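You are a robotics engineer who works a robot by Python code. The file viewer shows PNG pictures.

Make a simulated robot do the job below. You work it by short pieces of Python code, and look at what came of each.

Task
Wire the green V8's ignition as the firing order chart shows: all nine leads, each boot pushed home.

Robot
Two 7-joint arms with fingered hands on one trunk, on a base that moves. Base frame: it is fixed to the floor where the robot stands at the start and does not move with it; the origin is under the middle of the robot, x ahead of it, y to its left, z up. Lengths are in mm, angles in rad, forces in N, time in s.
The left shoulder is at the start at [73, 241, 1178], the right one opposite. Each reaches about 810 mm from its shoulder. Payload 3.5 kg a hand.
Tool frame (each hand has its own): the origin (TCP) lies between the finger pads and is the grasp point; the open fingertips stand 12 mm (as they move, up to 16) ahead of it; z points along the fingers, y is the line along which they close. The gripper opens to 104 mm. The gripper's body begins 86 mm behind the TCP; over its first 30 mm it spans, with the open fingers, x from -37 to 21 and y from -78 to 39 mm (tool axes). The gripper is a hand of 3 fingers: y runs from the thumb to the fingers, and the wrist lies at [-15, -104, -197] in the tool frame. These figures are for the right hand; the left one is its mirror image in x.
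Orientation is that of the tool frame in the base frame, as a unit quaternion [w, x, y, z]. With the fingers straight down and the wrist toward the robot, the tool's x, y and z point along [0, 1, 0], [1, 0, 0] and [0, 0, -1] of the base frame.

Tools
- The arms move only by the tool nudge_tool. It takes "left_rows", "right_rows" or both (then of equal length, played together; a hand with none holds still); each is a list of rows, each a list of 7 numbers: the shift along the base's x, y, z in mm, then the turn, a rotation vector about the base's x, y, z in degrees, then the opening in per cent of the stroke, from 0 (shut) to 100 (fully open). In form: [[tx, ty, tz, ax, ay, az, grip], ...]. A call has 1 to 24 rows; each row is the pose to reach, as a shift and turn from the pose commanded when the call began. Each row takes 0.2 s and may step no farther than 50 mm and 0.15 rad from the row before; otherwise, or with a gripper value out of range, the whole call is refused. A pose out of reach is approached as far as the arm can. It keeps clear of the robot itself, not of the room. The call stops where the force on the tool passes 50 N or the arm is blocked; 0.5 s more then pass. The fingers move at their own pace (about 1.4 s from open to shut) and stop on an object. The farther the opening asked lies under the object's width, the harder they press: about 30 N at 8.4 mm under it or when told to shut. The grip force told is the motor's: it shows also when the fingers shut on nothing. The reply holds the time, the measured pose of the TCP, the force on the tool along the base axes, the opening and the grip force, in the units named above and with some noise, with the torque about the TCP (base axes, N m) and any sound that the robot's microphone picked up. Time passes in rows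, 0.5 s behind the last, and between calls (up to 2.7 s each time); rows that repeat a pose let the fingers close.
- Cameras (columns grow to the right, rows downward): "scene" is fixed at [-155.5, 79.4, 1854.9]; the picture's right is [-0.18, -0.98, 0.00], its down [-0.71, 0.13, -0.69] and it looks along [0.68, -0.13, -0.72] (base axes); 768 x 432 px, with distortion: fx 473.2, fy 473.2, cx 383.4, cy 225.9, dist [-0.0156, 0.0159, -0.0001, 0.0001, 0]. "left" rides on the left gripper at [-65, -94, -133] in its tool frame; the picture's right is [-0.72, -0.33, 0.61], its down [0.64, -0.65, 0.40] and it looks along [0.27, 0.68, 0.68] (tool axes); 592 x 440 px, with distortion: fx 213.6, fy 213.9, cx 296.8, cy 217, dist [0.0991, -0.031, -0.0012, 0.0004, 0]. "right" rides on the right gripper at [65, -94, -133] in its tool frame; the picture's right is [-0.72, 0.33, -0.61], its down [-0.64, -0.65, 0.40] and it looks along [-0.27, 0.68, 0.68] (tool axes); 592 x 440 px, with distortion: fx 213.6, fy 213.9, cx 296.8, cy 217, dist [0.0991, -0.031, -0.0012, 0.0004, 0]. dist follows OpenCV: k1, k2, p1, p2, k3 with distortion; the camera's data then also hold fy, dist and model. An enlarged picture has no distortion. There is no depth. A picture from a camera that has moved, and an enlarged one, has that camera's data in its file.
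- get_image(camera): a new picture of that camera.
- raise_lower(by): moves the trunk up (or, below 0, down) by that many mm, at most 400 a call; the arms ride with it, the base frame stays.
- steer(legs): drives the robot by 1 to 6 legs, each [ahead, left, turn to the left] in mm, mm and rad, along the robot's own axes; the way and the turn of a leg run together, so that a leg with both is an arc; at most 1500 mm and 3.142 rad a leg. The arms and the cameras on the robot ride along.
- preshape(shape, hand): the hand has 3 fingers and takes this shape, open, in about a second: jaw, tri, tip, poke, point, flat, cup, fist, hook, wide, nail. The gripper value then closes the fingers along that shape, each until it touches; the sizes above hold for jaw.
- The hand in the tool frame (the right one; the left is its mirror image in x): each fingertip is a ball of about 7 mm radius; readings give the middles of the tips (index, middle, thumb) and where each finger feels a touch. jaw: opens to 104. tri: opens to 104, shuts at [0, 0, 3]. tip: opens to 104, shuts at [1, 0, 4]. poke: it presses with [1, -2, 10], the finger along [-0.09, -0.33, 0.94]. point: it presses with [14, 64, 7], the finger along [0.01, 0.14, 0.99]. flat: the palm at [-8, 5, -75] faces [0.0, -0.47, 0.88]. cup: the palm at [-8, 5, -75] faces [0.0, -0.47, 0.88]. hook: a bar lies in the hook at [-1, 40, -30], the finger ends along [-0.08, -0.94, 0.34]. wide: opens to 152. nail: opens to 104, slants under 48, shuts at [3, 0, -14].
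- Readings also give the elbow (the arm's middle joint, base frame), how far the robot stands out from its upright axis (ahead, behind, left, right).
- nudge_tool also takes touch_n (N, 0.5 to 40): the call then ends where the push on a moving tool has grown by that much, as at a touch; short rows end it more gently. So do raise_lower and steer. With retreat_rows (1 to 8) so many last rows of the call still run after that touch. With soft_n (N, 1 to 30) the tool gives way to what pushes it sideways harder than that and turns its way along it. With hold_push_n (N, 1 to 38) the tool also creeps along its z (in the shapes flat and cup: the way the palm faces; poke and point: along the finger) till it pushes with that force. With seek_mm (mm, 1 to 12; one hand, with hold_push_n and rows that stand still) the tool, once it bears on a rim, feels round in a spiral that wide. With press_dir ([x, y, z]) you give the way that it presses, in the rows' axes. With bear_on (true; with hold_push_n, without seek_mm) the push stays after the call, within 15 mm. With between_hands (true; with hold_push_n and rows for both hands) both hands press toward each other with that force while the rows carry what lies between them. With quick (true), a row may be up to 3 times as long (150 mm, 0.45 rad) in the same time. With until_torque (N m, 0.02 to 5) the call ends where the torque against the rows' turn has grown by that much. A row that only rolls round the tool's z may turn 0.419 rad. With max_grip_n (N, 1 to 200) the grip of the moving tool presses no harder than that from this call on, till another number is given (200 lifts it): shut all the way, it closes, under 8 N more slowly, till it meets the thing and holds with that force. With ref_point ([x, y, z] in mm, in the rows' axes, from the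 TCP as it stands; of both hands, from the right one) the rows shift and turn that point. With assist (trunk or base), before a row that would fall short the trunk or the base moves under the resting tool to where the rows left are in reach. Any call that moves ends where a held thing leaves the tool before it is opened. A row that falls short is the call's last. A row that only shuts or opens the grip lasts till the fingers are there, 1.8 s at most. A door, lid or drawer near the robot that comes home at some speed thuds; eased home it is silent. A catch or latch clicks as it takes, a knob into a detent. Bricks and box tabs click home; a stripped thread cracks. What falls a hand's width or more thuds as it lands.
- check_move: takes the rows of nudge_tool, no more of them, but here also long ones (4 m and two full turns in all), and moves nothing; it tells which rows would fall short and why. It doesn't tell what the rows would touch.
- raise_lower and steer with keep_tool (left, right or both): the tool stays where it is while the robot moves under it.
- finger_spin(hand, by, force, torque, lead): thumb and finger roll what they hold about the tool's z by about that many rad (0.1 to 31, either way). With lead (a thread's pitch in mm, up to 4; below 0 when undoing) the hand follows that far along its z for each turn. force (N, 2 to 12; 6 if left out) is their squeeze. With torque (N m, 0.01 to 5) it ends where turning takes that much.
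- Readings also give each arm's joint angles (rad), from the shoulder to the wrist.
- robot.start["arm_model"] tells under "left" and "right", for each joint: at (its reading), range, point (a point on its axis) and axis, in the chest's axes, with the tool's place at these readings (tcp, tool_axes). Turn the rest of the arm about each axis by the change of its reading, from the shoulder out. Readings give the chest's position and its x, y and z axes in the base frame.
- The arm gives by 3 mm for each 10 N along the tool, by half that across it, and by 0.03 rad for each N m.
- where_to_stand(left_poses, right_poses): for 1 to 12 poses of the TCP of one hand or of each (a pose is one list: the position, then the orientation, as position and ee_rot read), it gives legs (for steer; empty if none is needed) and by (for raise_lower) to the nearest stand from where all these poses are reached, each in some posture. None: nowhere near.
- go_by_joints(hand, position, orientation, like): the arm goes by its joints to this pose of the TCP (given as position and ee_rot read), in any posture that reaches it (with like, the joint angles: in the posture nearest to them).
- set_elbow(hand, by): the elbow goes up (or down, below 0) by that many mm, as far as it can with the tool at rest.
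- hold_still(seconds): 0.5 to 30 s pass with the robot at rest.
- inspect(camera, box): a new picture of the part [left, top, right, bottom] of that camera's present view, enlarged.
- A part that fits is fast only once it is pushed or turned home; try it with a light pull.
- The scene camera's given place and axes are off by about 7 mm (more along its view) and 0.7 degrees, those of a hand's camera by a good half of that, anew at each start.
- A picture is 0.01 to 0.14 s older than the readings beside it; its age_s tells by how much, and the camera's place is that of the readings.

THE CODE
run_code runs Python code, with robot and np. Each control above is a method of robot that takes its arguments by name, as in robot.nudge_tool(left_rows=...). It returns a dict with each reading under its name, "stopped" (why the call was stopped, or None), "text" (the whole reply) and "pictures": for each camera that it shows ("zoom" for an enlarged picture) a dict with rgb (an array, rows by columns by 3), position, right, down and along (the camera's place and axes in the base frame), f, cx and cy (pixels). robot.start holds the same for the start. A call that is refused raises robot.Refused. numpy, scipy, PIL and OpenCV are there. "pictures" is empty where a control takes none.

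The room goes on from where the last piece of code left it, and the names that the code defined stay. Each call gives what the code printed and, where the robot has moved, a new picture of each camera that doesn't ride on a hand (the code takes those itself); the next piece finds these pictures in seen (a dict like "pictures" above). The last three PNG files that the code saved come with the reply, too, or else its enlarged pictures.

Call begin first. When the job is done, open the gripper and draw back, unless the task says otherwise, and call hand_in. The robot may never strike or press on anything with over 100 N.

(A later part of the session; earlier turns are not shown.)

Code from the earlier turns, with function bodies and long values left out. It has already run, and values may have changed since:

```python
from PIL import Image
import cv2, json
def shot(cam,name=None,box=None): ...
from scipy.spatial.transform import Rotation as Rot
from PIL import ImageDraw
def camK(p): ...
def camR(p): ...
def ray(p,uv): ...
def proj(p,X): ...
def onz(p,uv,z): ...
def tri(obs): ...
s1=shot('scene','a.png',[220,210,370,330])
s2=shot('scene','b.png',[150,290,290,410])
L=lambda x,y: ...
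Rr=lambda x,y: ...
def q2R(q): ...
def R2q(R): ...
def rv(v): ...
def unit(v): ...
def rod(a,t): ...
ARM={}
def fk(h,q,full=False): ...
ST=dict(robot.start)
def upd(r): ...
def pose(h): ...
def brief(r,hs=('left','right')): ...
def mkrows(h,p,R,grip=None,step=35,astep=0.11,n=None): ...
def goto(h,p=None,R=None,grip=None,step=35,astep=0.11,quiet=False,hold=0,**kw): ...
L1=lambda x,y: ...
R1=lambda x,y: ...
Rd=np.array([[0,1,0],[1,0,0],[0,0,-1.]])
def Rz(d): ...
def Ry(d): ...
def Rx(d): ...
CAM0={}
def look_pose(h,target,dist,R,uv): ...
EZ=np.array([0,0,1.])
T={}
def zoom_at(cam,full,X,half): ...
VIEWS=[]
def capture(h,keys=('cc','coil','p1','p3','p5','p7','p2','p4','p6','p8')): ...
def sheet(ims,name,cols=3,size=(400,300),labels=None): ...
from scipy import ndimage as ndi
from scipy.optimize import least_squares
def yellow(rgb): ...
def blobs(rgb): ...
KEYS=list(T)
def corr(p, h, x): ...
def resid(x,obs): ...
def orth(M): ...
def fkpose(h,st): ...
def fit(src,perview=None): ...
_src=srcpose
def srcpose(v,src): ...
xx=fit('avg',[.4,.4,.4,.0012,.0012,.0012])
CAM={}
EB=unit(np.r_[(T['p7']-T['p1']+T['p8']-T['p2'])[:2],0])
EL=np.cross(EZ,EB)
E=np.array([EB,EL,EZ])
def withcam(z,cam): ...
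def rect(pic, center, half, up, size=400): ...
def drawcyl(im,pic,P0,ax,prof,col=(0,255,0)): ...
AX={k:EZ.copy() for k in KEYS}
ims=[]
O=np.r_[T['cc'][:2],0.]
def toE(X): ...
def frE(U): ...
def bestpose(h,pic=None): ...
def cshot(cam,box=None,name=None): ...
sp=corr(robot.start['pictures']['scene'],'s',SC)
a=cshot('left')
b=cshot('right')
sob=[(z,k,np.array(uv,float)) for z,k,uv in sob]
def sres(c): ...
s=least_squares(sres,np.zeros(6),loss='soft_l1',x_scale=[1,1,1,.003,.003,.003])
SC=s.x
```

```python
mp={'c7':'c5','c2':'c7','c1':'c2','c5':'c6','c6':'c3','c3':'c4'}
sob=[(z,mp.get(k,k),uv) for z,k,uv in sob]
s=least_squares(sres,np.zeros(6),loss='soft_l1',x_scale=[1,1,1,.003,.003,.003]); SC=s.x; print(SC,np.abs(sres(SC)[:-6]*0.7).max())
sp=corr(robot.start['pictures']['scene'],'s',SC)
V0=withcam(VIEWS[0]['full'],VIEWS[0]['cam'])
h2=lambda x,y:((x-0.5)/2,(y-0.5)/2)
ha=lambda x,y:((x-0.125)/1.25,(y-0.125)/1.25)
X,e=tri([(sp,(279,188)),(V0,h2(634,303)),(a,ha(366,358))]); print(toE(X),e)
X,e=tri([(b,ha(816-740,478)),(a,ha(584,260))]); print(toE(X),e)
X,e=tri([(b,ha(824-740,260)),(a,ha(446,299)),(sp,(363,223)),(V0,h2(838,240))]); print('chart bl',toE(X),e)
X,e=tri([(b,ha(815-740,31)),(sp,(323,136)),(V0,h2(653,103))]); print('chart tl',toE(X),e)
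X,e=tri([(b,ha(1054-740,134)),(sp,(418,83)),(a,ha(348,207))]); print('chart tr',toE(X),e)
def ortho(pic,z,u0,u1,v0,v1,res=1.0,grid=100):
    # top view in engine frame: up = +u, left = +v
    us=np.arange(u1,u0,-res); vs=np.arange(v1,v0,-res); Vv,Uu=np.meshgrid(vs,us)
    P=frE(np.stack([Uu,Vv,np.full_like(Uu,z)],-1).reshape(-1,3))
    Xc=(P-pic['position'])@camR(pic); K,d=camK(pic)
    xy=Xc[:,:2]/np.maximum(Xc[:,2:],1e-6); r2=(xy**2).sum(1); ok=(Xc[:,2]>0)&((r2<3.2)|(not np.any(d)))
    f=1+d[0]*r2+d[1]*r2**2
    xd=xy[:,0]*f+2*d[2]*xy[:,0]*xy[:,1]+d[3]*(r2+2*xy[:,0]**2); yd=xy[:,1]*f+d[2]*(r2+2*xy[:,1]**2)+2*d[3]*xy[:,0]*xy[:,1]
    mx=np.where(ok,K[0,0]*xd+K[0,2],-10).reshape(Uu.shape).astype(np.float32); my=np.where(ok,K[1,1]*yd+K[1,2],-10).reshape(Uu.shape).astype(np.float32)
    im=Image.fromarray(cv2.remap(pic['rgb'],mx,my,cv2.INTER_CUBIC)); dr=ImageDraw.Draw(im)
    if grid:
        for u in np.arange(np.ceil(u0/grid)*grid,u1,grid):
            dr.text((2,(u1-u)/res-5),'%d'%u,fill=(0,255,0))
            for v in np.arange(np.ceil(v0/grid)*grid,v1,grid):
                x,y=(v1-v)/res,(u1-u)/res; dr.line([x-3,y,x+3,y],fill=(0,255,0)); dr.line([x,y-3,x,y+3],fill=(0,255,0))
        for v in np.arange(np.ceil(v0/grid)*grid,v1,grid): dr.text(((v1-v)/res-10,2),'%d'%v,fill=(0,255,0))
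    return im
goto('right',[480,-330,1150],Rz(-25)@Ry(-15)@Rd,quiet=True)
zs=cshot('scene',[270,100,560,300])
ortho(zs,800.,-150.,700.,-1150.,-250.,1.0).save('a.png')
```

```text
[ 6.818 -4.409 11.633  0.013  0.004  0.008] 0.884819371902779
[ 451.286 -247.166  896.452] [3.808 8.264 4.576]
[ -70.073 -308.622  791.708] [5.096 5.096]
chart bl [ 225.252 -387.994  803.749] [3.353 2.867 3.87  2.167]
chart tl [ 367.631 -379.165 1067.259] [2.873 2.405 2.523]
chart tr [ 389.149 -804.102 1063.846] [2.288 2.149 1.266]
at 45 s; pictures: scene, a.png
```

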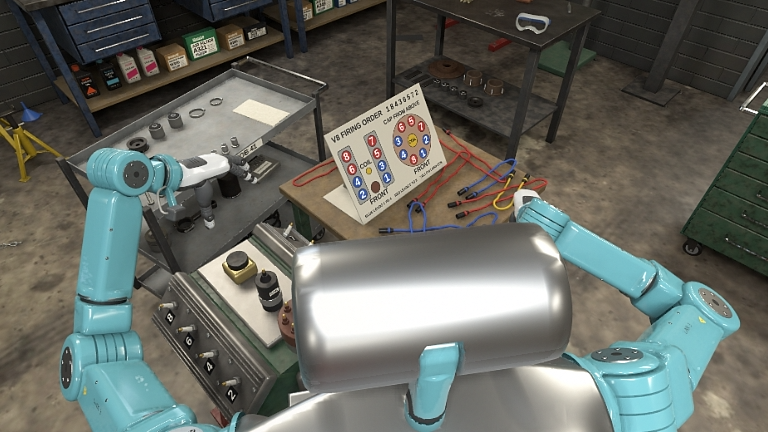

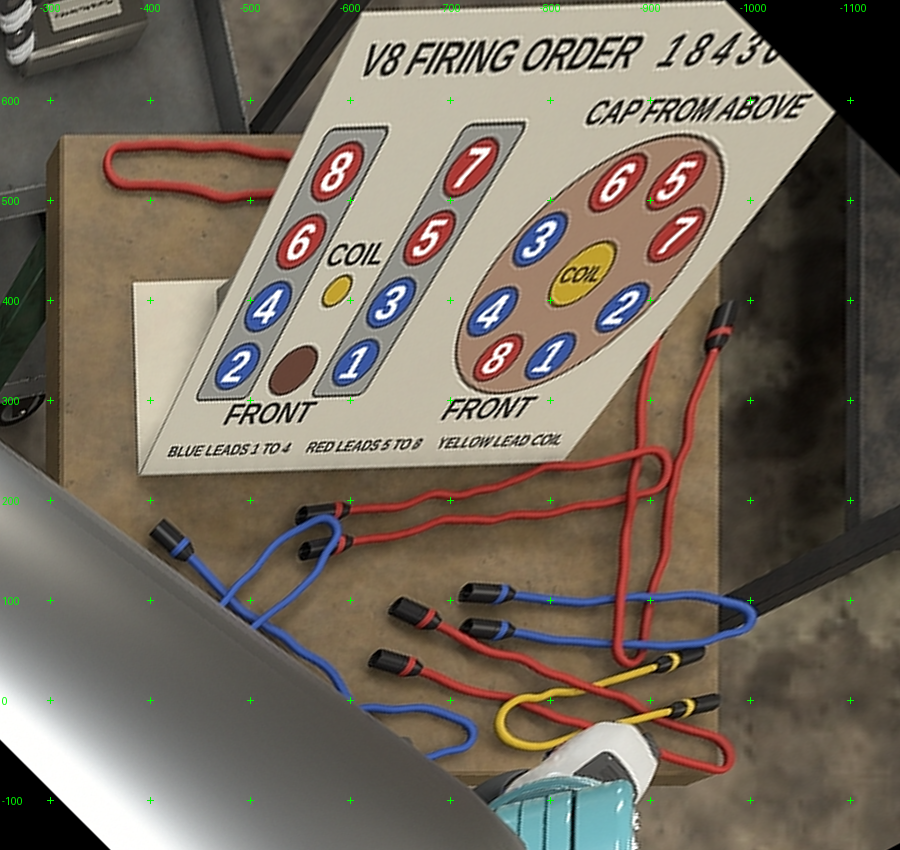

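```python
goto('right',[640,-200,1000],Rz(-10)@Ry(-5)@Rd,quiet=True)
upd(robot.hold_still(seconds=0.5))
b=cshot('right'); a=cshot('left')
Xb=frE([160,-425,809])
def czoom(cam,X,half=50,full=None):
    if full is None: full=cshot(cam)
    uv=proj(full,X)[0]; H,W=full['rgb'].shape[:2]
    cx=np.clip(uv[0],half,W-half); cy=np.clip(uv[1],half*.75,H-half*.75)
    return cshot(cam,[int(round(t)) for t in (cx-half,cy-half*.75,cx+half,cy+half*.75)])
zb=czoom('right',Xb,50,b); za=czoom('left',Xb,50,a)
sheet([b['rgb'],zb['rgb'],za['rgb'],ortho(zb,809,100,220,-500,-340,0.25,20)],'a.png',2,(640,480))
for g in (60,45,35,28,22,16,10,0,100):
    r=goto('right',grip=g,quiet=True); print(g,r['right_grip_width'],r['right_fingertips'],r['right_grip_force'])
```

```text
60 62.7 [[5.9, 37.8, 3.4], [-10.9, 38.4, 4.2], [-0.2, -38.6, 3.1]] 0.1
45 46.4 [[5.9, 29.3, 3.8], [-10.5, 30.6, 4.4], [0.1, -29.6, 2.3]] 0.1
35 35.4 [[6.3, 24.2, 3.8], [-11.3, 24.0, 3.0], [0.1, -22.5, 3.1]] 0.0
28 28.9 [[5.5, 20.3, 3.4], [-10.8, 22.6, 3.8], [-0.2, -20.9, 2.3]] 0.0
22 21.9 [[5.3, 17.1, 4.6], [-11.2, 19.5, 4.1], [0.1, -16.8, 2.7]] 0.0
16 16.5 [[6.2, 14.1, 5.0], [-10.8, 14.9, 3.8], [-0.3, -12.7, 1.7]] 0.0
10 11.1 [[4.8, 8.8, 2.2], [-10.7, 10.8, 3.2], [1.9, -5.4, -0.1]] 0.0
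0 0.0 [[6.5, 4.7, 4.5], [-10.9, 3.6, 3.7], [-0.5, -2.8, 2.5]] 30.1
100 103.9 [[6.2, 59.7, 2.6], [-11.5, 59.4, 3.6], [0.0, -58.7, 1.8]] 0.0
at 57 s; pictures: scene, a.png
```

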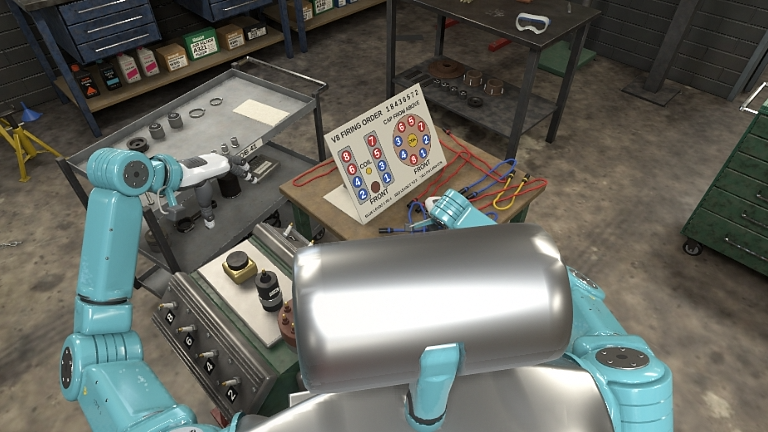

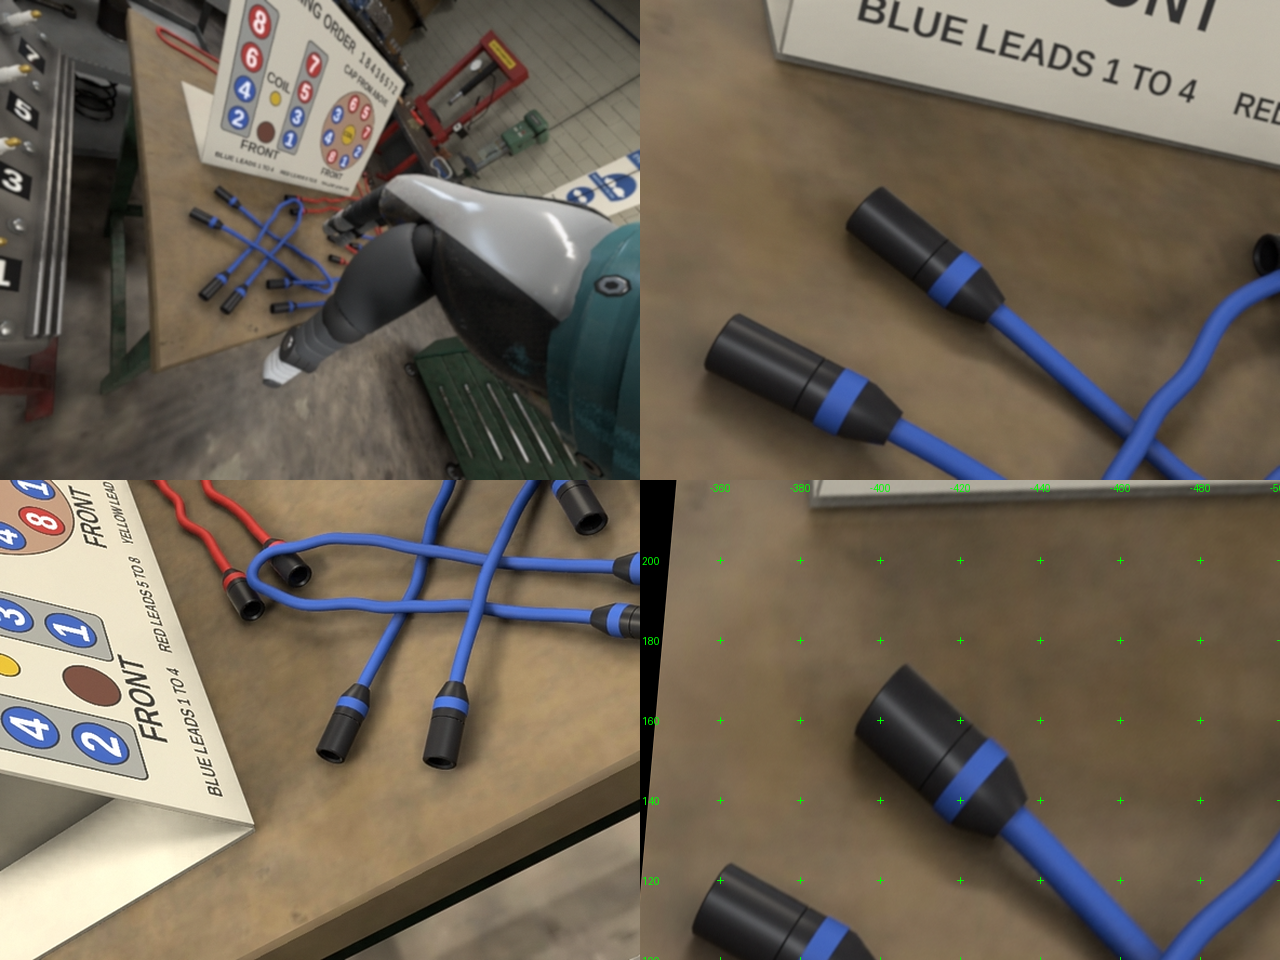

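```python
goto('right',[480,-250,1120],Rd,quiet=True)
goto('right',[430,-330,1050],Rz(70)@Ry(15)@Rd)
goto('left',[480,380,1150],Rz(-30)@Rd,quiet=True)
goto('left',[400,450,1100],Rz(-80)@Ry(15)@Rd)
upd(robot.hold_still(seconds=0.5))
b=cshot('right'); a=cshot('left')
sheet([a['rgb'],b['rgb']],'a.png',2,(740,550))
sheet([ortho(a,0,-1100,700,-1000,800,2.5,200),ortho(b,0,-1100,700,-1000,800,2.5,200)],'b.png',2,(720,720))
print(toE([0,0,0]),ST['stands out'])
```

```text
t=61.5 stop=None
  R p=[431.0, -331.0, 1049.7] F=[-0.5, -0.1, -0.5] w=104.0 gf=0.0 q=[0.86, 1.05, -0.76, 1.74, 1.49, -1.44, -0.71]
  * right joints allow a turn about the tool's z of: [1.92, -2.443]
t=65.3 stop=None
  L p=[400.8, 449.2, 1101.5] F=[0.6, -0.1, -0.2] w=103.6 gf=0.0 q=[0.67, 1.13, -0.29, 1.57, 1.56, -1.78, -1.16]
  * left joints allow a turn about the tool's z of: [2.094, -2.269]
[-479.149  159.513    0.   ] [484.0, 240.0, 581.0, 567.0]
at 66 s; pictures: scene, a.png, b.png
```

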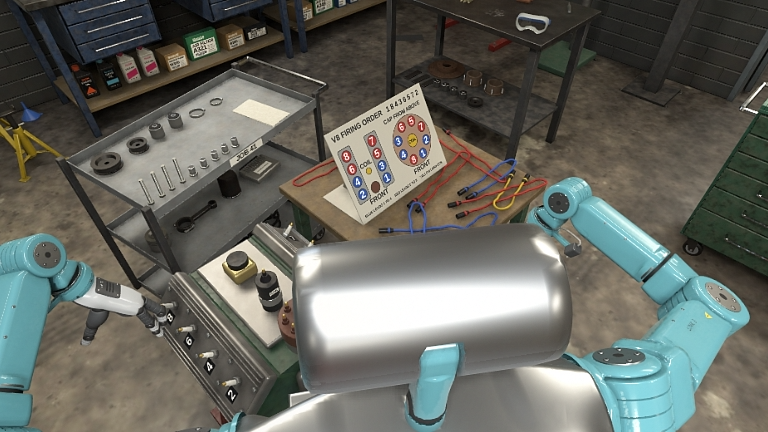

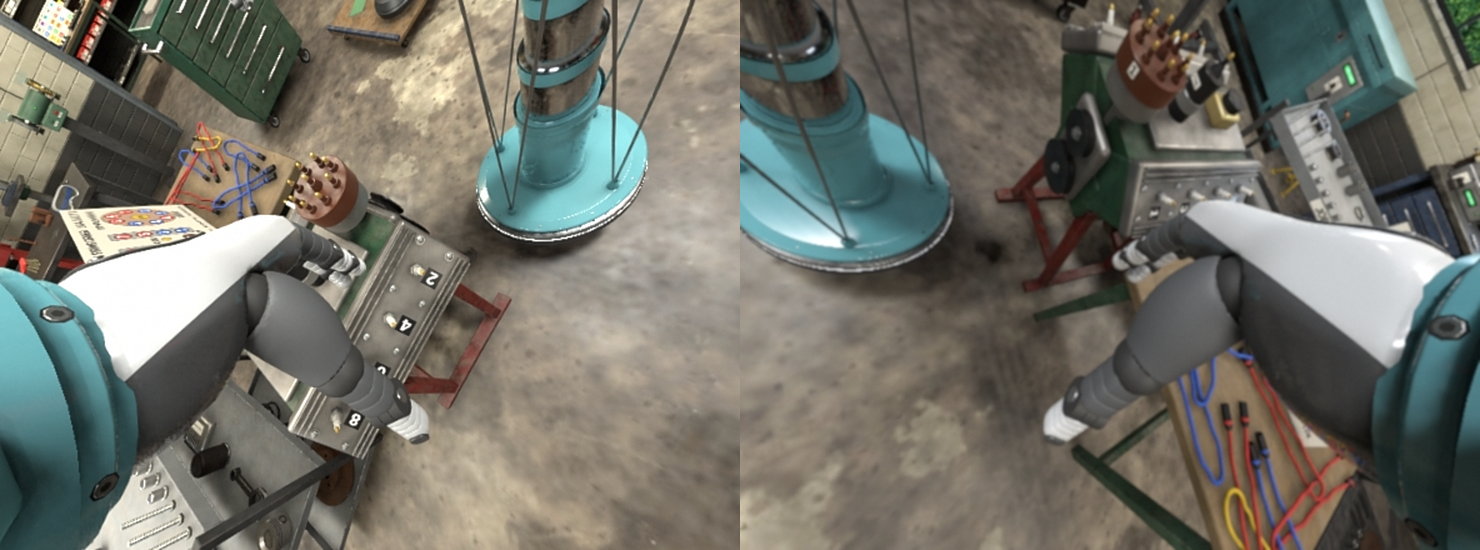

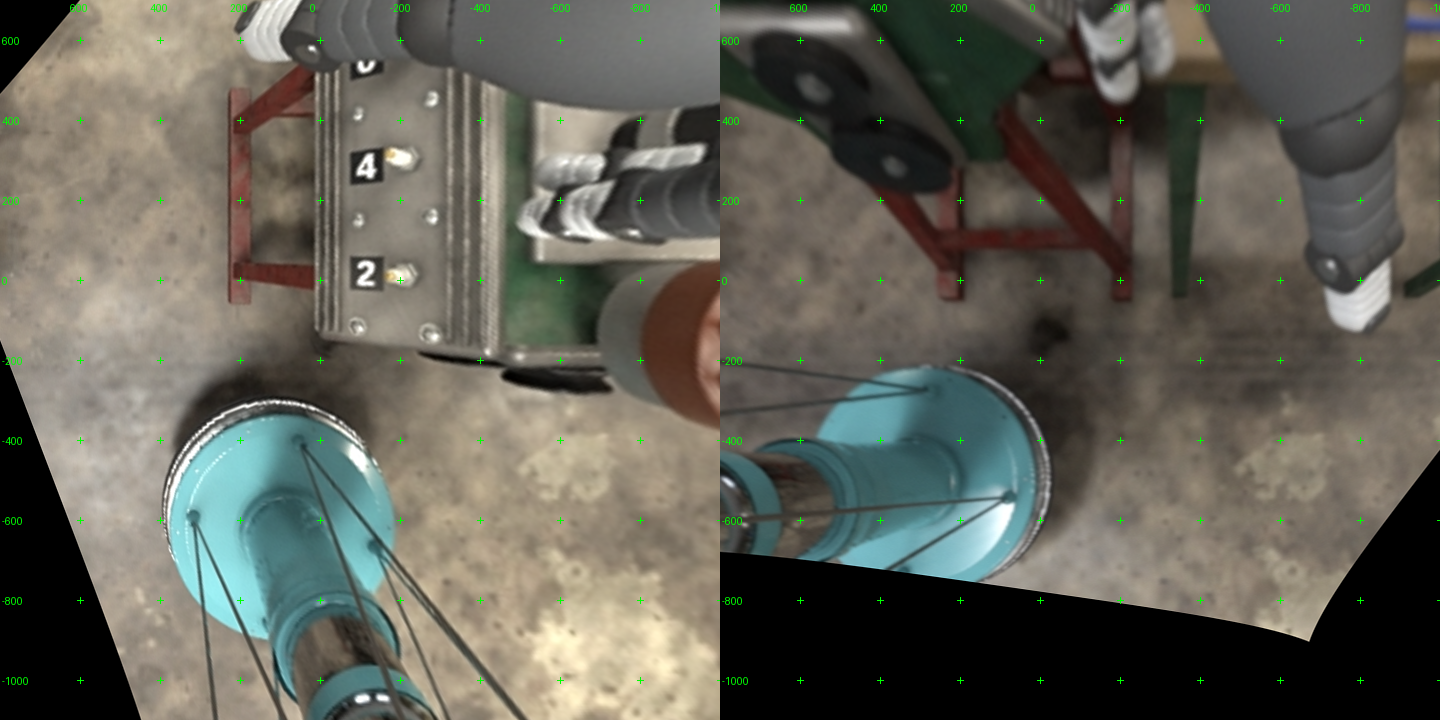

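```python
EA=np.arctan2(EB[1],EB[0])
def stance():
    x,y,th=ST['robot x, y, heading']; U=toE([x,y,0]); return np.array([U[0],U[1],np.degrees(th-EA)])
def rob2w(p,R=None):
    x,y,th=ST['robot x, y, heading']; Q=Rz(np.degrees(th)); P=Q@np.array(p,float)+[x,y,0]
    return P if R is None else (P,Q@R)
def drive(u,v,hd,turn_first=True,quiet=False,**kw):
    x,y,th=ST['robot x, y, heading']; P=frE([u,v,0]); th1=EA+np.radians(hd); dth=(th1-th+np.pi)%(2*np.pi)-np.pi
    d=P-[x,y,0]; dl=Rz(-np.degrees(th1 if turn_first else th))@d
    n=max(1,int(np.ceil(np.hypot(dl[0],dl[1])/1400)))
    tr=[[float(dl[0]/n),float(dl[1]/n),0.]]*n if np.hypot(dl[0],dl[1])>3 else []
    tu=[[0.,0.,float(dth)]] if abs(dth)>0.01 else []
    legs=tu+tr if turn_first else tr+tu
    if not legs: return None
    r=upd(robot.steer(legs=legs,**kw))
    if not quiet or r['stopped']: print('stance',stance(),'stop',r['stopped'],'t',r['time_s'],[ (k,v) for k,v in r.items() if k not in robot.start and 'joints allow' not in k])
    return r
goto('right',[450,-250,1200],Ry(-20)@Rd,quiet=True)
goto('left',[450,250,1200],Ry(-20)@Rd,quiet=True)
drive(-430,-620,0,turn_first=False)
print(ST['stands out'],ST['chest position'],ST['trunk travel left (down, up)'])
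p,R=rob2w([430,130,1150],Rz(-25)@Ry(-5)@Rd); goto('left',p,R)
upd(robot.hold_still(seconds=0.5))
a=cshot('left'); Image.fromarray(a['rgb']).resize((888,660),Image.LANCZOS).save('a.png')
```

```text
stance [-443.224 -630.711   -0.054] stop None t 78.1 []
[519.0, 240.0, 533.0, 563.0] [486.3, -626.8, 1331.2] [-425.0, 329.0]
t=79.6 stop=None
  L p=[754.7, -290.8, 1151.7] F=[-0.1, -0.7, -0.6] w=103.6 gf=0.0 q=[0.84, 0.59, -0.62, 2.3, 0.77, -1.72, 0.61]
  * left joints allow a turn about the tool's z of: [3.84, -1.92]
at 80 s; pictures: scene, a.png
```

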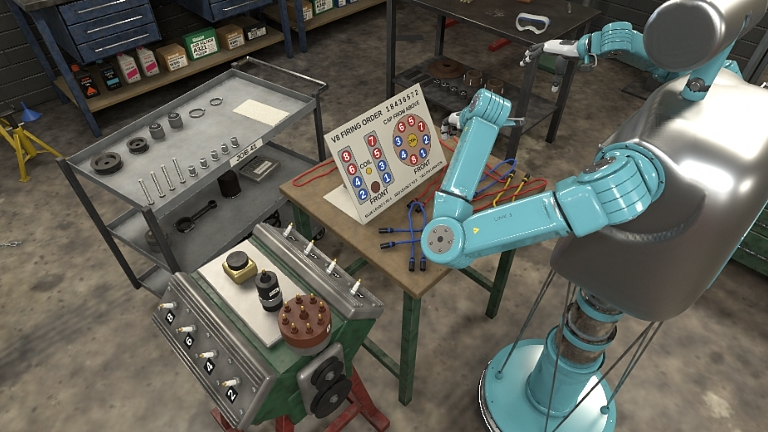

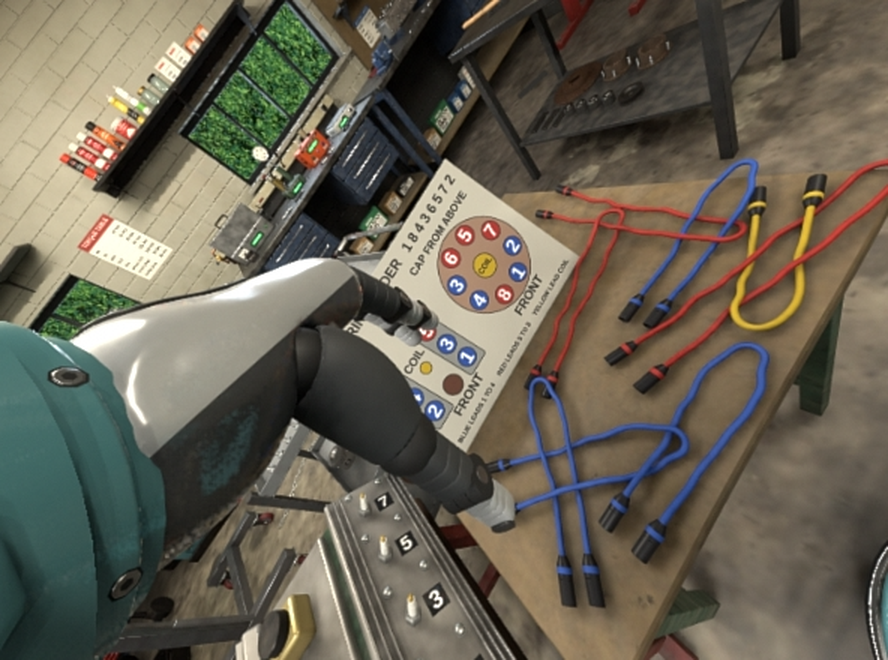

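```python
def check_term(h,keys,full=None,verbose=True):
    if full is None: full=cshot(h)
    out={}
    for k in keys:
        uv=proj(full,T[k])[0]
        if not(5<uv[0]<587 and 5<uv[1]<435) or (T[k]-full['position'])@full['along']<20: continue
        z=czoom(h,T[k],50,full); uv=proj(z,T[k])[0]; s=z['f']/((T[k]-z['position'])@z['along'])
        bl=[b for b in blobs(z['rgb']) if 15<b[2]/s/s<200]
        if not bl: continue
        b=min(bl,key=lambda b:np.hypot(*(np.array(b[:2])-uv))); o,v=ray(z,b[:2]); d=T[k]-o; e=v*(v@d)-d
        out[k]=(e,v)
        if verbose: print(k,'seen minus model',e,'dist',round(np.linalg.norm(d)))
    return out
check_term('left',['p3','p5','p7'],a)
def mosaic(cam,z,u0,u1,v0,v1,res=1.0,grid=50,half=75):
    full=cshot(cam); H,W=full['rgb'].shape[:2]
    uv=proj(full,frE([[u,v,z] for u in np.linspace(u0,u1,8) for v in np.linspace(v0,v1,8)]))
    x0,y0=np.maximum(uv.min(0),0); x1,y1=np.minimum(uv.max(0),[W,H])
    base=np.array(ortho(full,z,u0,u1,v0,v1,res,0))
    nx=int(np.ceil((x1-x0)/(1.7*half))); ny=int(np.ceil((y1-y0)/(1.25*half)))
    for i in range(nx):
        for j in range(ny):
            cx=np.clip(x0+(i+.5)*(x1-x0)/nx,half,W-half); cy=np.clip(y0+(j+.5)*(y1-y0)/ny,half*.75,H-half*.75)
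            zz=cshot(cam,[int(round(t)) for t in (cx-half,cy-half*.75,cx+half,cy+half*.75)])
            im=np.array(ortho(zz,z,u0,u1,v0,v1,res,0)); w=dict(zz); w['rgb']=np.full_like(zz['rgb'],255); m=np.array(ortho(w,z,u0,u1,v0,v1,res,0))[...,0]>250
            m=ndi.binary_erosion(m,iterations=2,border_value=1)&(im.sum(2)>0); base[m]=im[m]
    im=Image.fromarray(base); dr=ImageDraw.Draw(im)
    for u in np.arange(np.ceil(u0/grid)*grid,u1,grid):
        dr.text((2,(u1-u)/res-5),'%d'%u,fill=(0,255,0))
        for v in np.arange(np.ceil(v0/grid)*grid,v1,grid):
            x,y=(v1-v)/res,(u1-u)/res; dr.line([x-2,y,x+2,y],fill=(0,255,0)); dr.line([x,y-2,x,y+2],fill=(0,255,0))
    for v in np.arange(np.ceil(v0/grid)*grid,v1,grid): dr.text(((v1-v)/res-10,2),'%d'%v,fill=(0,255,0))
    return im
p,R=rob2w([520,130,1220],Rz(-5)@Ry(-5)@Rd); goto('left',p,R,quiet=True)
upd(robot.hold_still(seconds=0.5))
mosaic('left',807,-100,480,-1050,-300,0.65).save('a.png')
```

```text
p3 seen minus model [0.411 0.131 0.188] dist 608
p5 seen minus model [0.558 0.091 0.291] dist 661
p7 seen minus model [0.873 0.071 0.554] dist 724
at 82 s; pictures: scene, a.png
```

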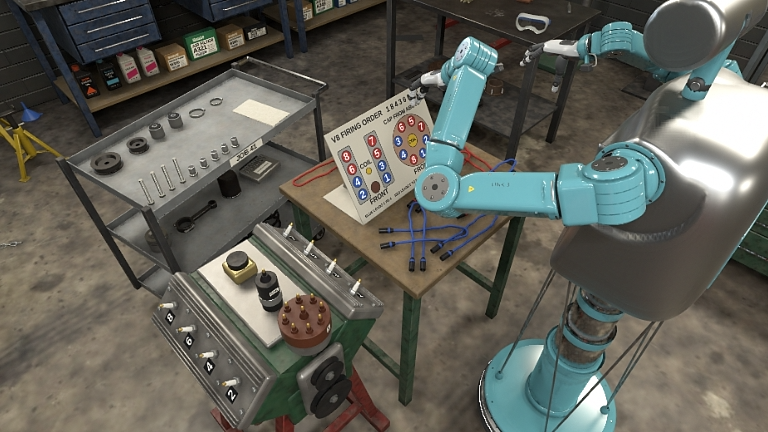

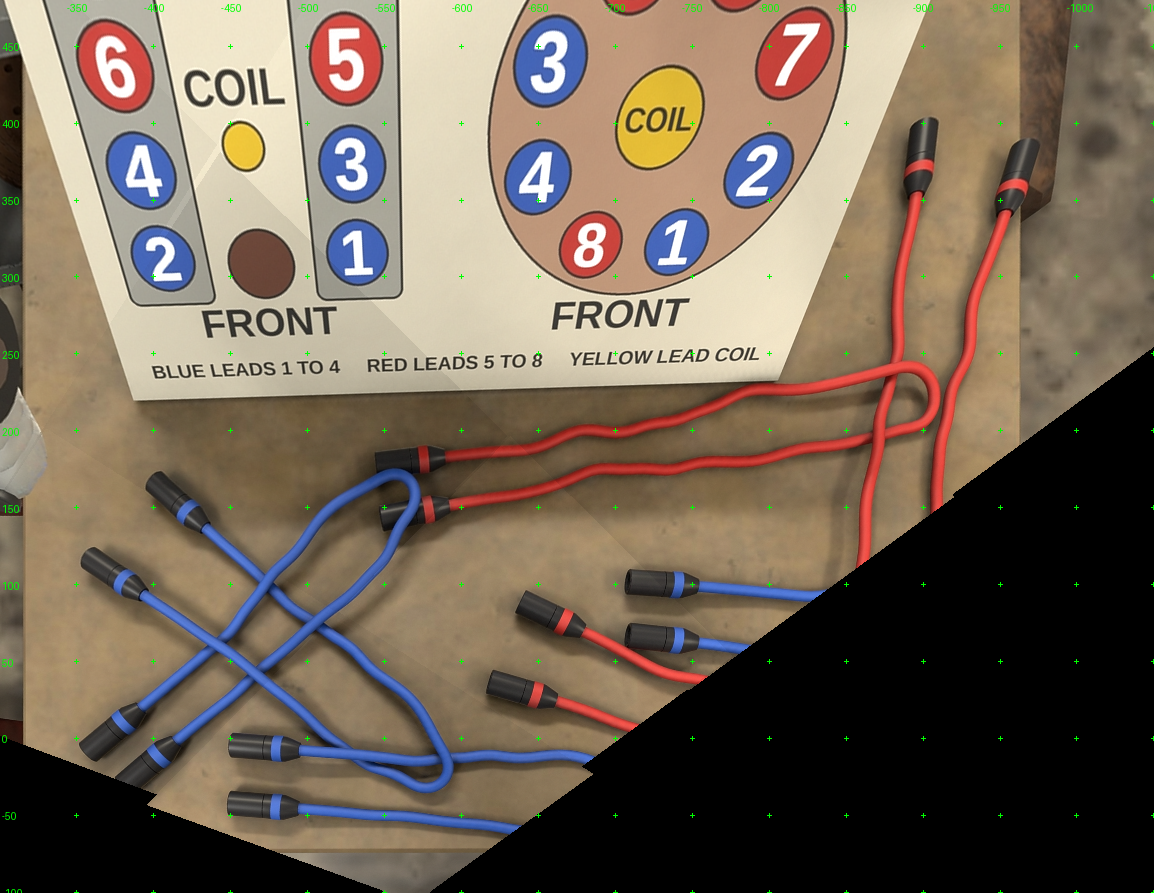

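```python
p,R=rob2w([470,-20,1130],Rz(-35)@Ry(-5)@Rd)
pr_,Rr_=rob2w([420,-400,1250],Ry(-20)@Rd); goto('right',pr_,Rr_,quiet=True)
goto('left',p,R,quiet=True)
upd(robot.hold_still(seconds=0.5))
mosaic('left',807,-100,280,-1030,-440,0.5).save('a.png')
```

```text
at 86 s; pictures: scene, a.png
```

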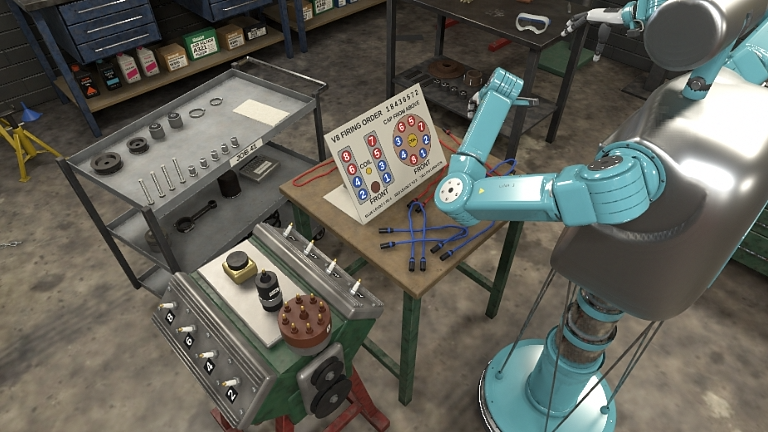

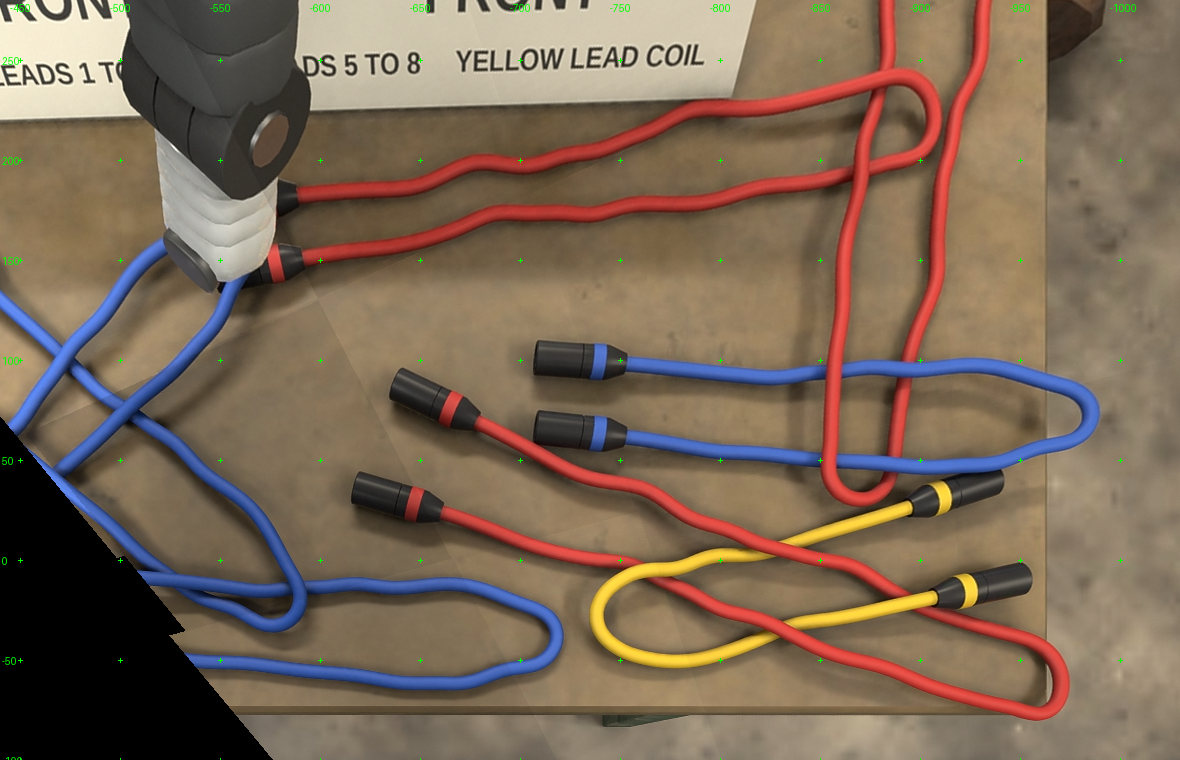

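```python
def planeview(pic,P0,ex,ey,x0,x1,y0,y1,res=0.3,grid=20):
    xs=np.arange(x0,x1,res); ys=np.arange(y0,y1,res); X,Y=np.meshgrid(xs,ys)
    P=P0+X[...,None]*ex+Y[...,None]*ey
    uv=proj(pic,P.reshape(-1,3)).reshape(X.shape+(2,)).astype(np.float32)
    im=Image.fromarray(cv2.remap(pic['rgb'],uv[...,0],uv[...,1],cv2.INTER_CUBIC)); dr=ImageDraw.Draw(im)
    for x in np.arange(np.ceil(x0/grid)*grid,x1,grid):
        dr.text(((x-x0)/res-8,1),'%d'%x,fill=(0,255,0))
        for y in np.arange(np.ceil(y0/grid)*grid,y1,grid):
            a,b=(x-x0)/res,(y-y0)/res; dr.line([a-2,b,a+2,b],fill=(0,255,0)); dr.line([a,b-2,a,b+2],fill=(0,255,0))
    for y in np.arange(np.ceil(y0/grid)*grid,y1,grid): dr.text((1,(y-y0)/res-5),'%d'%y,fill=(0,255,0))
    return im
p,R=rob2w([430,250,1150],Rz(-20)@Ry(-10)@Rd); goto('left',p,R,quiet=True)
p,R=rob2w([400,-130,1170],Rd); goto('right',p,R,grip=17,quiet=True)
p,R=rob2w([480,260,1130],Rz(-20)@Rx(-35)@Ry(-10)@Rd); goto('left',p,R,quiet=True)
upd(robot.hold_still(seconds=0.5))
pt,Rt=bestpose('right'); a=cshot('left'); print(Rt.T@(a['position']-pt))
z=czoom('left',pt-Rt[:,2]*70,90,a)
i1=planeview(z,pt,Rt[:,1],Rt[:,2],-140,90,-200,30,0.35)
print(ST['right_fingertips'])
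sheet([a['rgb'],i1],'a.png',2,(657,657))
```

```text
[438.189 -30.808 -99.74 ]
[[6.7, 16.2, 5.0], [-10.8, 16.0, 4.5], [0.9, -17.0, 2.8]]
at 92 s; pictures: scene, a.png
```

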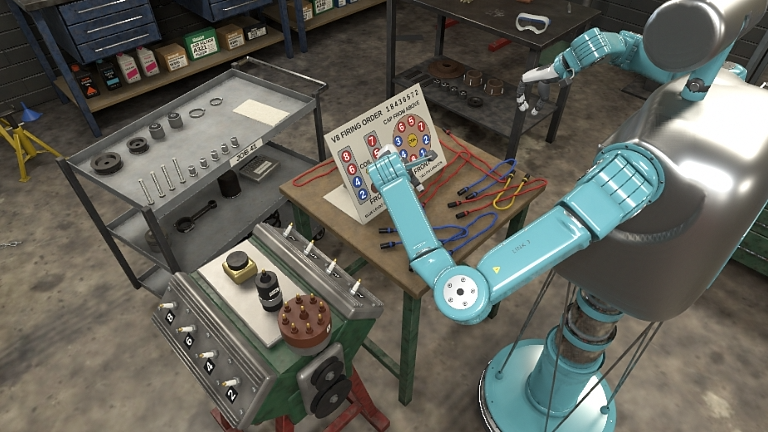

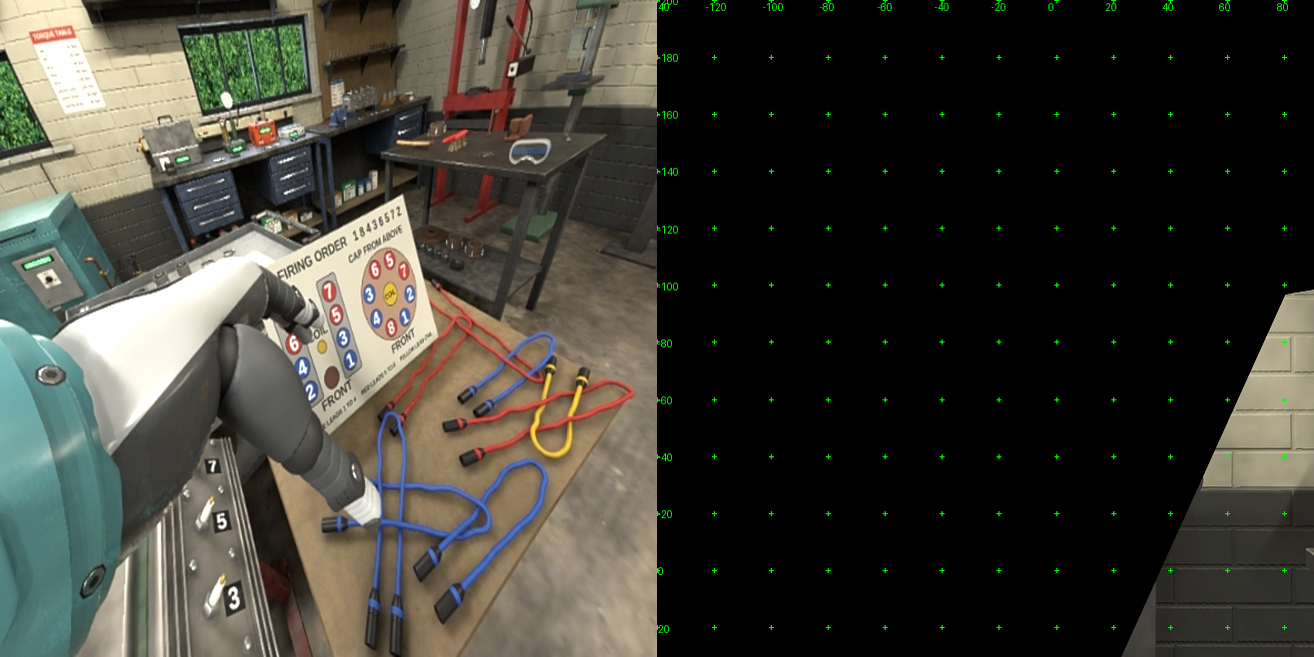

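```python
LIB=r'''
SG={'left':1.,'right':-1.}
Z0={}
for _h in ('left','right'):
    _p,_R,_P,_A=fk(_h,np.zeros(7),True); _W=np.array([20,240.5*SG[_h],-580.1]); Z0[_h]=(_p-_W,_R)
def _Ry(t):
    c,s=np.cos(t),np.sin(t); return np.array([[c,0,s],[0,1,0],[-s,0,c]])
PSI=np.radians(np.arange(-180,180,5.))
def ik_all(h,p,R):
    # p,R in chest axes -> (Q[n,7], elbow[n,3], wrist) of all swivels within the joint ranges
    s=SG[h]; S=np.array([20,240.5*s,0]); d0,R0=Z0[h]; G=R@R0.T; W=p-G@d0; w=W-S; L=np.linalg.norm(w)
    a=np.array([28.7,0,-301.65]); b=np.array([-28.7,0,-278.45]); la,lb=np.linalg.norm(a),np.linalg.norm(b)
    c=(L*L-la*la-lb*lb)/(2*la*lb); none=(np.zeros((0,7)),np.zeros((0,3)),W)
    if abs(c)>=1: return none
    q4=np.arccos(c)+np.arctan2(28.7,301.65)+np.arctan2(28.7,278.45)
    if q4>2.513: return none
    R4=_Ry(-q4); w0=unit(a+R4@b); wn=w/L
    e1=unit(np.cross(wn,[0.01,0.02,1.])); e2=np.cross(wn,e1)
    Y=np.cos(PSI)[:,None]*e1+np.sin(PSI)[:,None]*e2; X=np.cross(wn,Y)
    y0=np.array([0,1.,0]); x0=np.cross(w0,y0)
    Rs=wn[None,:,None]*w0[None,None,:]+Y[:,:,None]*y0+X[:,:,None]*x0
    # Rs = Ry(-q1) Rx(s q2) Rz(s q3)
    bb=np.arcsin(np.clip(-Rs[:,1,2],-1,1)); aa=np.arctan2(Rs[:,0,2],Rs[:,2,2]); cc=np.arctan2(Rs[:,1,0],Rs[:,1,1])
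    wrap=lambda t:(t+np.pi)%(2*np.pi)-np.pi
    Rw=np.einsum('ji,nkj,kl->nil',R4,Rs,G)
    B=np.arccos(np.clip(Rw[:,2,2],-1,1)); A=np.arctan2(Rw[:,1,2],Rw[:,0,2]); C=np.arctan2(Rw[:,2,1],-Rw[:,2,0])
    Q=[];El=[]; el=S+Rs@a
    for sh in ((-aa,s*bb,s*cc),(wrap(-aa+np.pi),wrap(s*(np.pi-bb)),wrap(s*(cc+np.pi)))):
        for wr in ((s*A,-B,s*C),(wrap(s*(A+np.pi)),B,wrap(s*(C+np.pi)))):
            Q.append(np.stack(list(sh)+[np.full_like(aa,q4)]+list(wr),1)); El.append(el)
    Q=np.concatenate(Q); El=np.concatenate(El); rg=ARM[h]['rng']
    ok=np.all((Q>=rg[:,0])&(Q<=rg[:,1]),1); return Q[ok],El[ok],W
def chest_now(): return np.array(ST['chest position'],float),orth(np.array(ST['chest axes']).T)
CHZ=[(930,118,18.5),(1181,54.2,8.52),(1328,19.5,2.94),(1420,0,0),(1700,0,0)]
def chest_at(u,v,hd,z):
    t=np.array(CHZ); x=np.interp(z,t[:,0],t[:,1]); pit=np.interp(z,t[:,0],t[:,2]); Q=Rz(hd+np.degrees(EA))
    return frE([u,v,z])+Q@[x,0,0],Q@Ry(pit)
def segdist_torso(A,B):
    # clearance of segments A[n]->B from the torso box (chest axes)
    t=np.linspace(0,1,6)[:,None,None]; P=A[None]*(1-t)+B*t
    d=np.abs(P-[0,0,-150])-[130,170,260]
    return np.linalg.norm(np.maximum(d,0),axis=2).min(0)
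def ik(h,p,R,ch=None,like=None,zmin=None,wl=0.25,flip=False):
    c,C=chest_now() if ch is None else ch
    pc=C.T@(np.array(p,float)-c); Rc=C.T@R
    Q,El,W=ik_all(h,pc,Rc)
    if len(Q)==0: return None
    rg=ARM[h]['rng']; m=np.minimum(Q-rg[:,0],rg[:,1]-Q); m[:,3]=np.minimum(Q[:,3]-0.35,rg[3,1]-Q[:,3]+0.1)
    marg=m.min(1); clr=np.minimum(segdist_torso(El,W),segdist_torso(W[None],pc))-60
    Ew=El@C.T+c
    sc=np.minimum(marg,0.45)+np.minimum(clr,40)/100-0.4
    sc-=0.15*np.abs(Q[:,1]-0.7)/1.0*0.3+0.1*np.maximum(0,np.abs(Q[:,2])-1.2)
    if not flip: sc-=1.0*(Q[:,5]>0.3)
    if zmin is not None: sc-=np.maximum(0,zmin-Ew[:,2])/100
    if like is not None: sc-=wl*np.abs(Q-like).max(1)
    i=np.argmax(sc); return dict(q=Q[i],score=sc[i],marg=marg[i],clr=clr[i],elbow=Ew[i],wrist=C@W+c)
def qnow(h): return np.array(ST[h+'_joint angles'])
'''
exec(LIB); open('lib_ik.py','w').write(LIB)
for h in ('left','right'):
    s=ik(h,*pose(h),like=qnow(h),wl=5); print(s,qnow(h)); print(fk(h,s['q'])[0],fk(h,qnow(h))[0])
def aim(h,target,dist,uvs,dirw=None,wdir=1.0,like=None,zmin=1000,ok=None,n=400,seed=0):
    # search tool poses whose camera sees target at one of uvs, looking along dirw
    rng=np.random.default_rng(seed); c,Rc=CAM[h]; best=None
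    for i in range(n):
        uv=uvs[i%len(uvs)]; vt=Rc@unit([(uv[0]-296.8)/213.6,(uv[1]-217)/213.9,1])
        dv=unit(unit(dirw)+rng.normal(size=3)*0.12)
        R0=Rot.align_vectors([dv],[vt])[0].as_matrix(); R=rod(dv,rng.uniform(-np.pi,np.pi))@R0
        p=target-dv*dist-R@c
        if ok is not None and not ok(p,R): continue
        s=ik(h,p,R,like=qnow(h) if like is None else like,zmin=zmin)
        if s is None: continue
        sc=s['score']-wdir*np.arccos(dv@unit(dirw))
        if best is None or sc>best[0]: best=(sc,p,R,s)
    return best
UVF={'left':[(450,200),(400,120),(480,300),(380,60)],'right':[(142,200),(192,120),(112,300),(212,60)]}
pt,Rt=bestpose('right')
bst=aim('left',pt-Rt[:,2]*60,330,UVF['left'],-Rt[:,0],ok=lambda p,R:np.linalg.norm(p-pt)>170 and p[2]>1000); print(bst[0],toE(bst[1]),bst[3])
```

```text
{'q': array([ 0.474,  1.02 , -0.272,  1.842,  1.567, -0.999,  0.256]), 'score': np.float64(0.3382866842465827), 'marg': np.float64(0.7707914304537643), 'clr': np.float64(245.84557714164316), 'elbow': array([ 305.089, -153.574, 1191.062]), 'wrist': array([ 563.62 ,  -75.87 , 1265.102])} [ 0.464  1.011 -0.253  1.841  1.562 -1.012  0.251]
[ 470.791  260.749 -177.223] [ 470.534  262.448 -177.245]
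{'q': array([ 1.402,  0.674, -1.189,  2.351,  0.945, -1.858,  1.455]), 'score': np.float64(-0.09527187994768066), 'marg': np.float64(0.14883863869479752), 'clr': np.float64(83.52942763567995), 'elbow': array([ 935.339, -816.547, 1285.302]), 'wrist': array([ 792.542, -590.095, 1367.073])} [ 1.36   0.66  -1.14   2.354  0.93  -1.894  1.431]
[ 387.823 -126.567 -141.732] [ 386.644 -127.253 -140.974]
0.3228871160268536 [ -41.717 -576.513 1110.428] {'q': array([ 0.473,  0.706, -0.618,  1.809,  1.906, -0.862,  0.618]), 'score': np.float64(0.357912949000335), 'marg': np.float64(0.8039615039286973), 'clr': np.float64(165.93362839273885), 'elbow': array([ 366.612, -196.679, 1120.015]), 'wrist': array([ 645.335, -187.142, 1144.113])}
at 92 s; pictures: none, as the robot has not moved
```

```python
goto('left',bst[1],bst[2])
upd(robot.hold_still(seconds=0.5))
def handview(hv,ho,plane='x',half=110):
    a=cshot(hv); pt,Rt=bestpose(ho); print(Rt.T@(a['position']-pt))
    z=czoom(hv,pt-Rt[:,2]*55,half,a)
    return planeview(z,pt,Rt[:,1] if plane=='x' else Rt[:,0],Rt[:,2],-110,80,-160,30,0.35)
i1=handview('left','right'); 
upd(robot.preshape(shape='tip',hand='right')); r=goto('right',grip=17,hold=3,quiet=True); print(r['right_fingertips'],r['right_grip_width'])
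i2=handview('left','right')
upd(robot.preshape(shape='tri',hand='right')); r=goto('right',grip=17,hold=3,quiet=True); print(r['right_fingertips'],r['right_grip_width'])
i3=handview('left','right')
upd(robot.preshape(shape='jaw',hand='right')); r=goto('right',grip=17,hold=3,quiet=True); print(r['right_fingertips'],r['right_grip_width'])
sheet([i1,i2,i3],'a.png',3,i1.size)
```

```text
t=94.4 stop=None
  L p=[772.3, -365.2, 1108.4] F=[0.9, -0.8, 0.2] w=103.6 gf=0.0 q=[0.39, 0.6, -0.46, 1.8, 1.79, -1.0, 0.66]
  * left joints allow a turn about the tool's z of: [1.92, -2.443]
[332.33   -7.171 -49.324]
[[-0.9, 15.2, 3.5], [-8.4, -3.9, -47.3], [0.3, -16.6, 2.8]] 14.0
[332.416  -7.009 -49.503]
[[7.5, 16.5, 3.4], [-9.3, 16.2, 4.1], [-0.9, -16.3, 3.2]] 16.2
[332.416  -7.009 -49.503]
[[6.8, 16.1, 3.6], [-10.3, 16.5, 3.9], [0.0, -16.8, 3.4]] 17.5
at 105 s; pictures: scene, a.png
```

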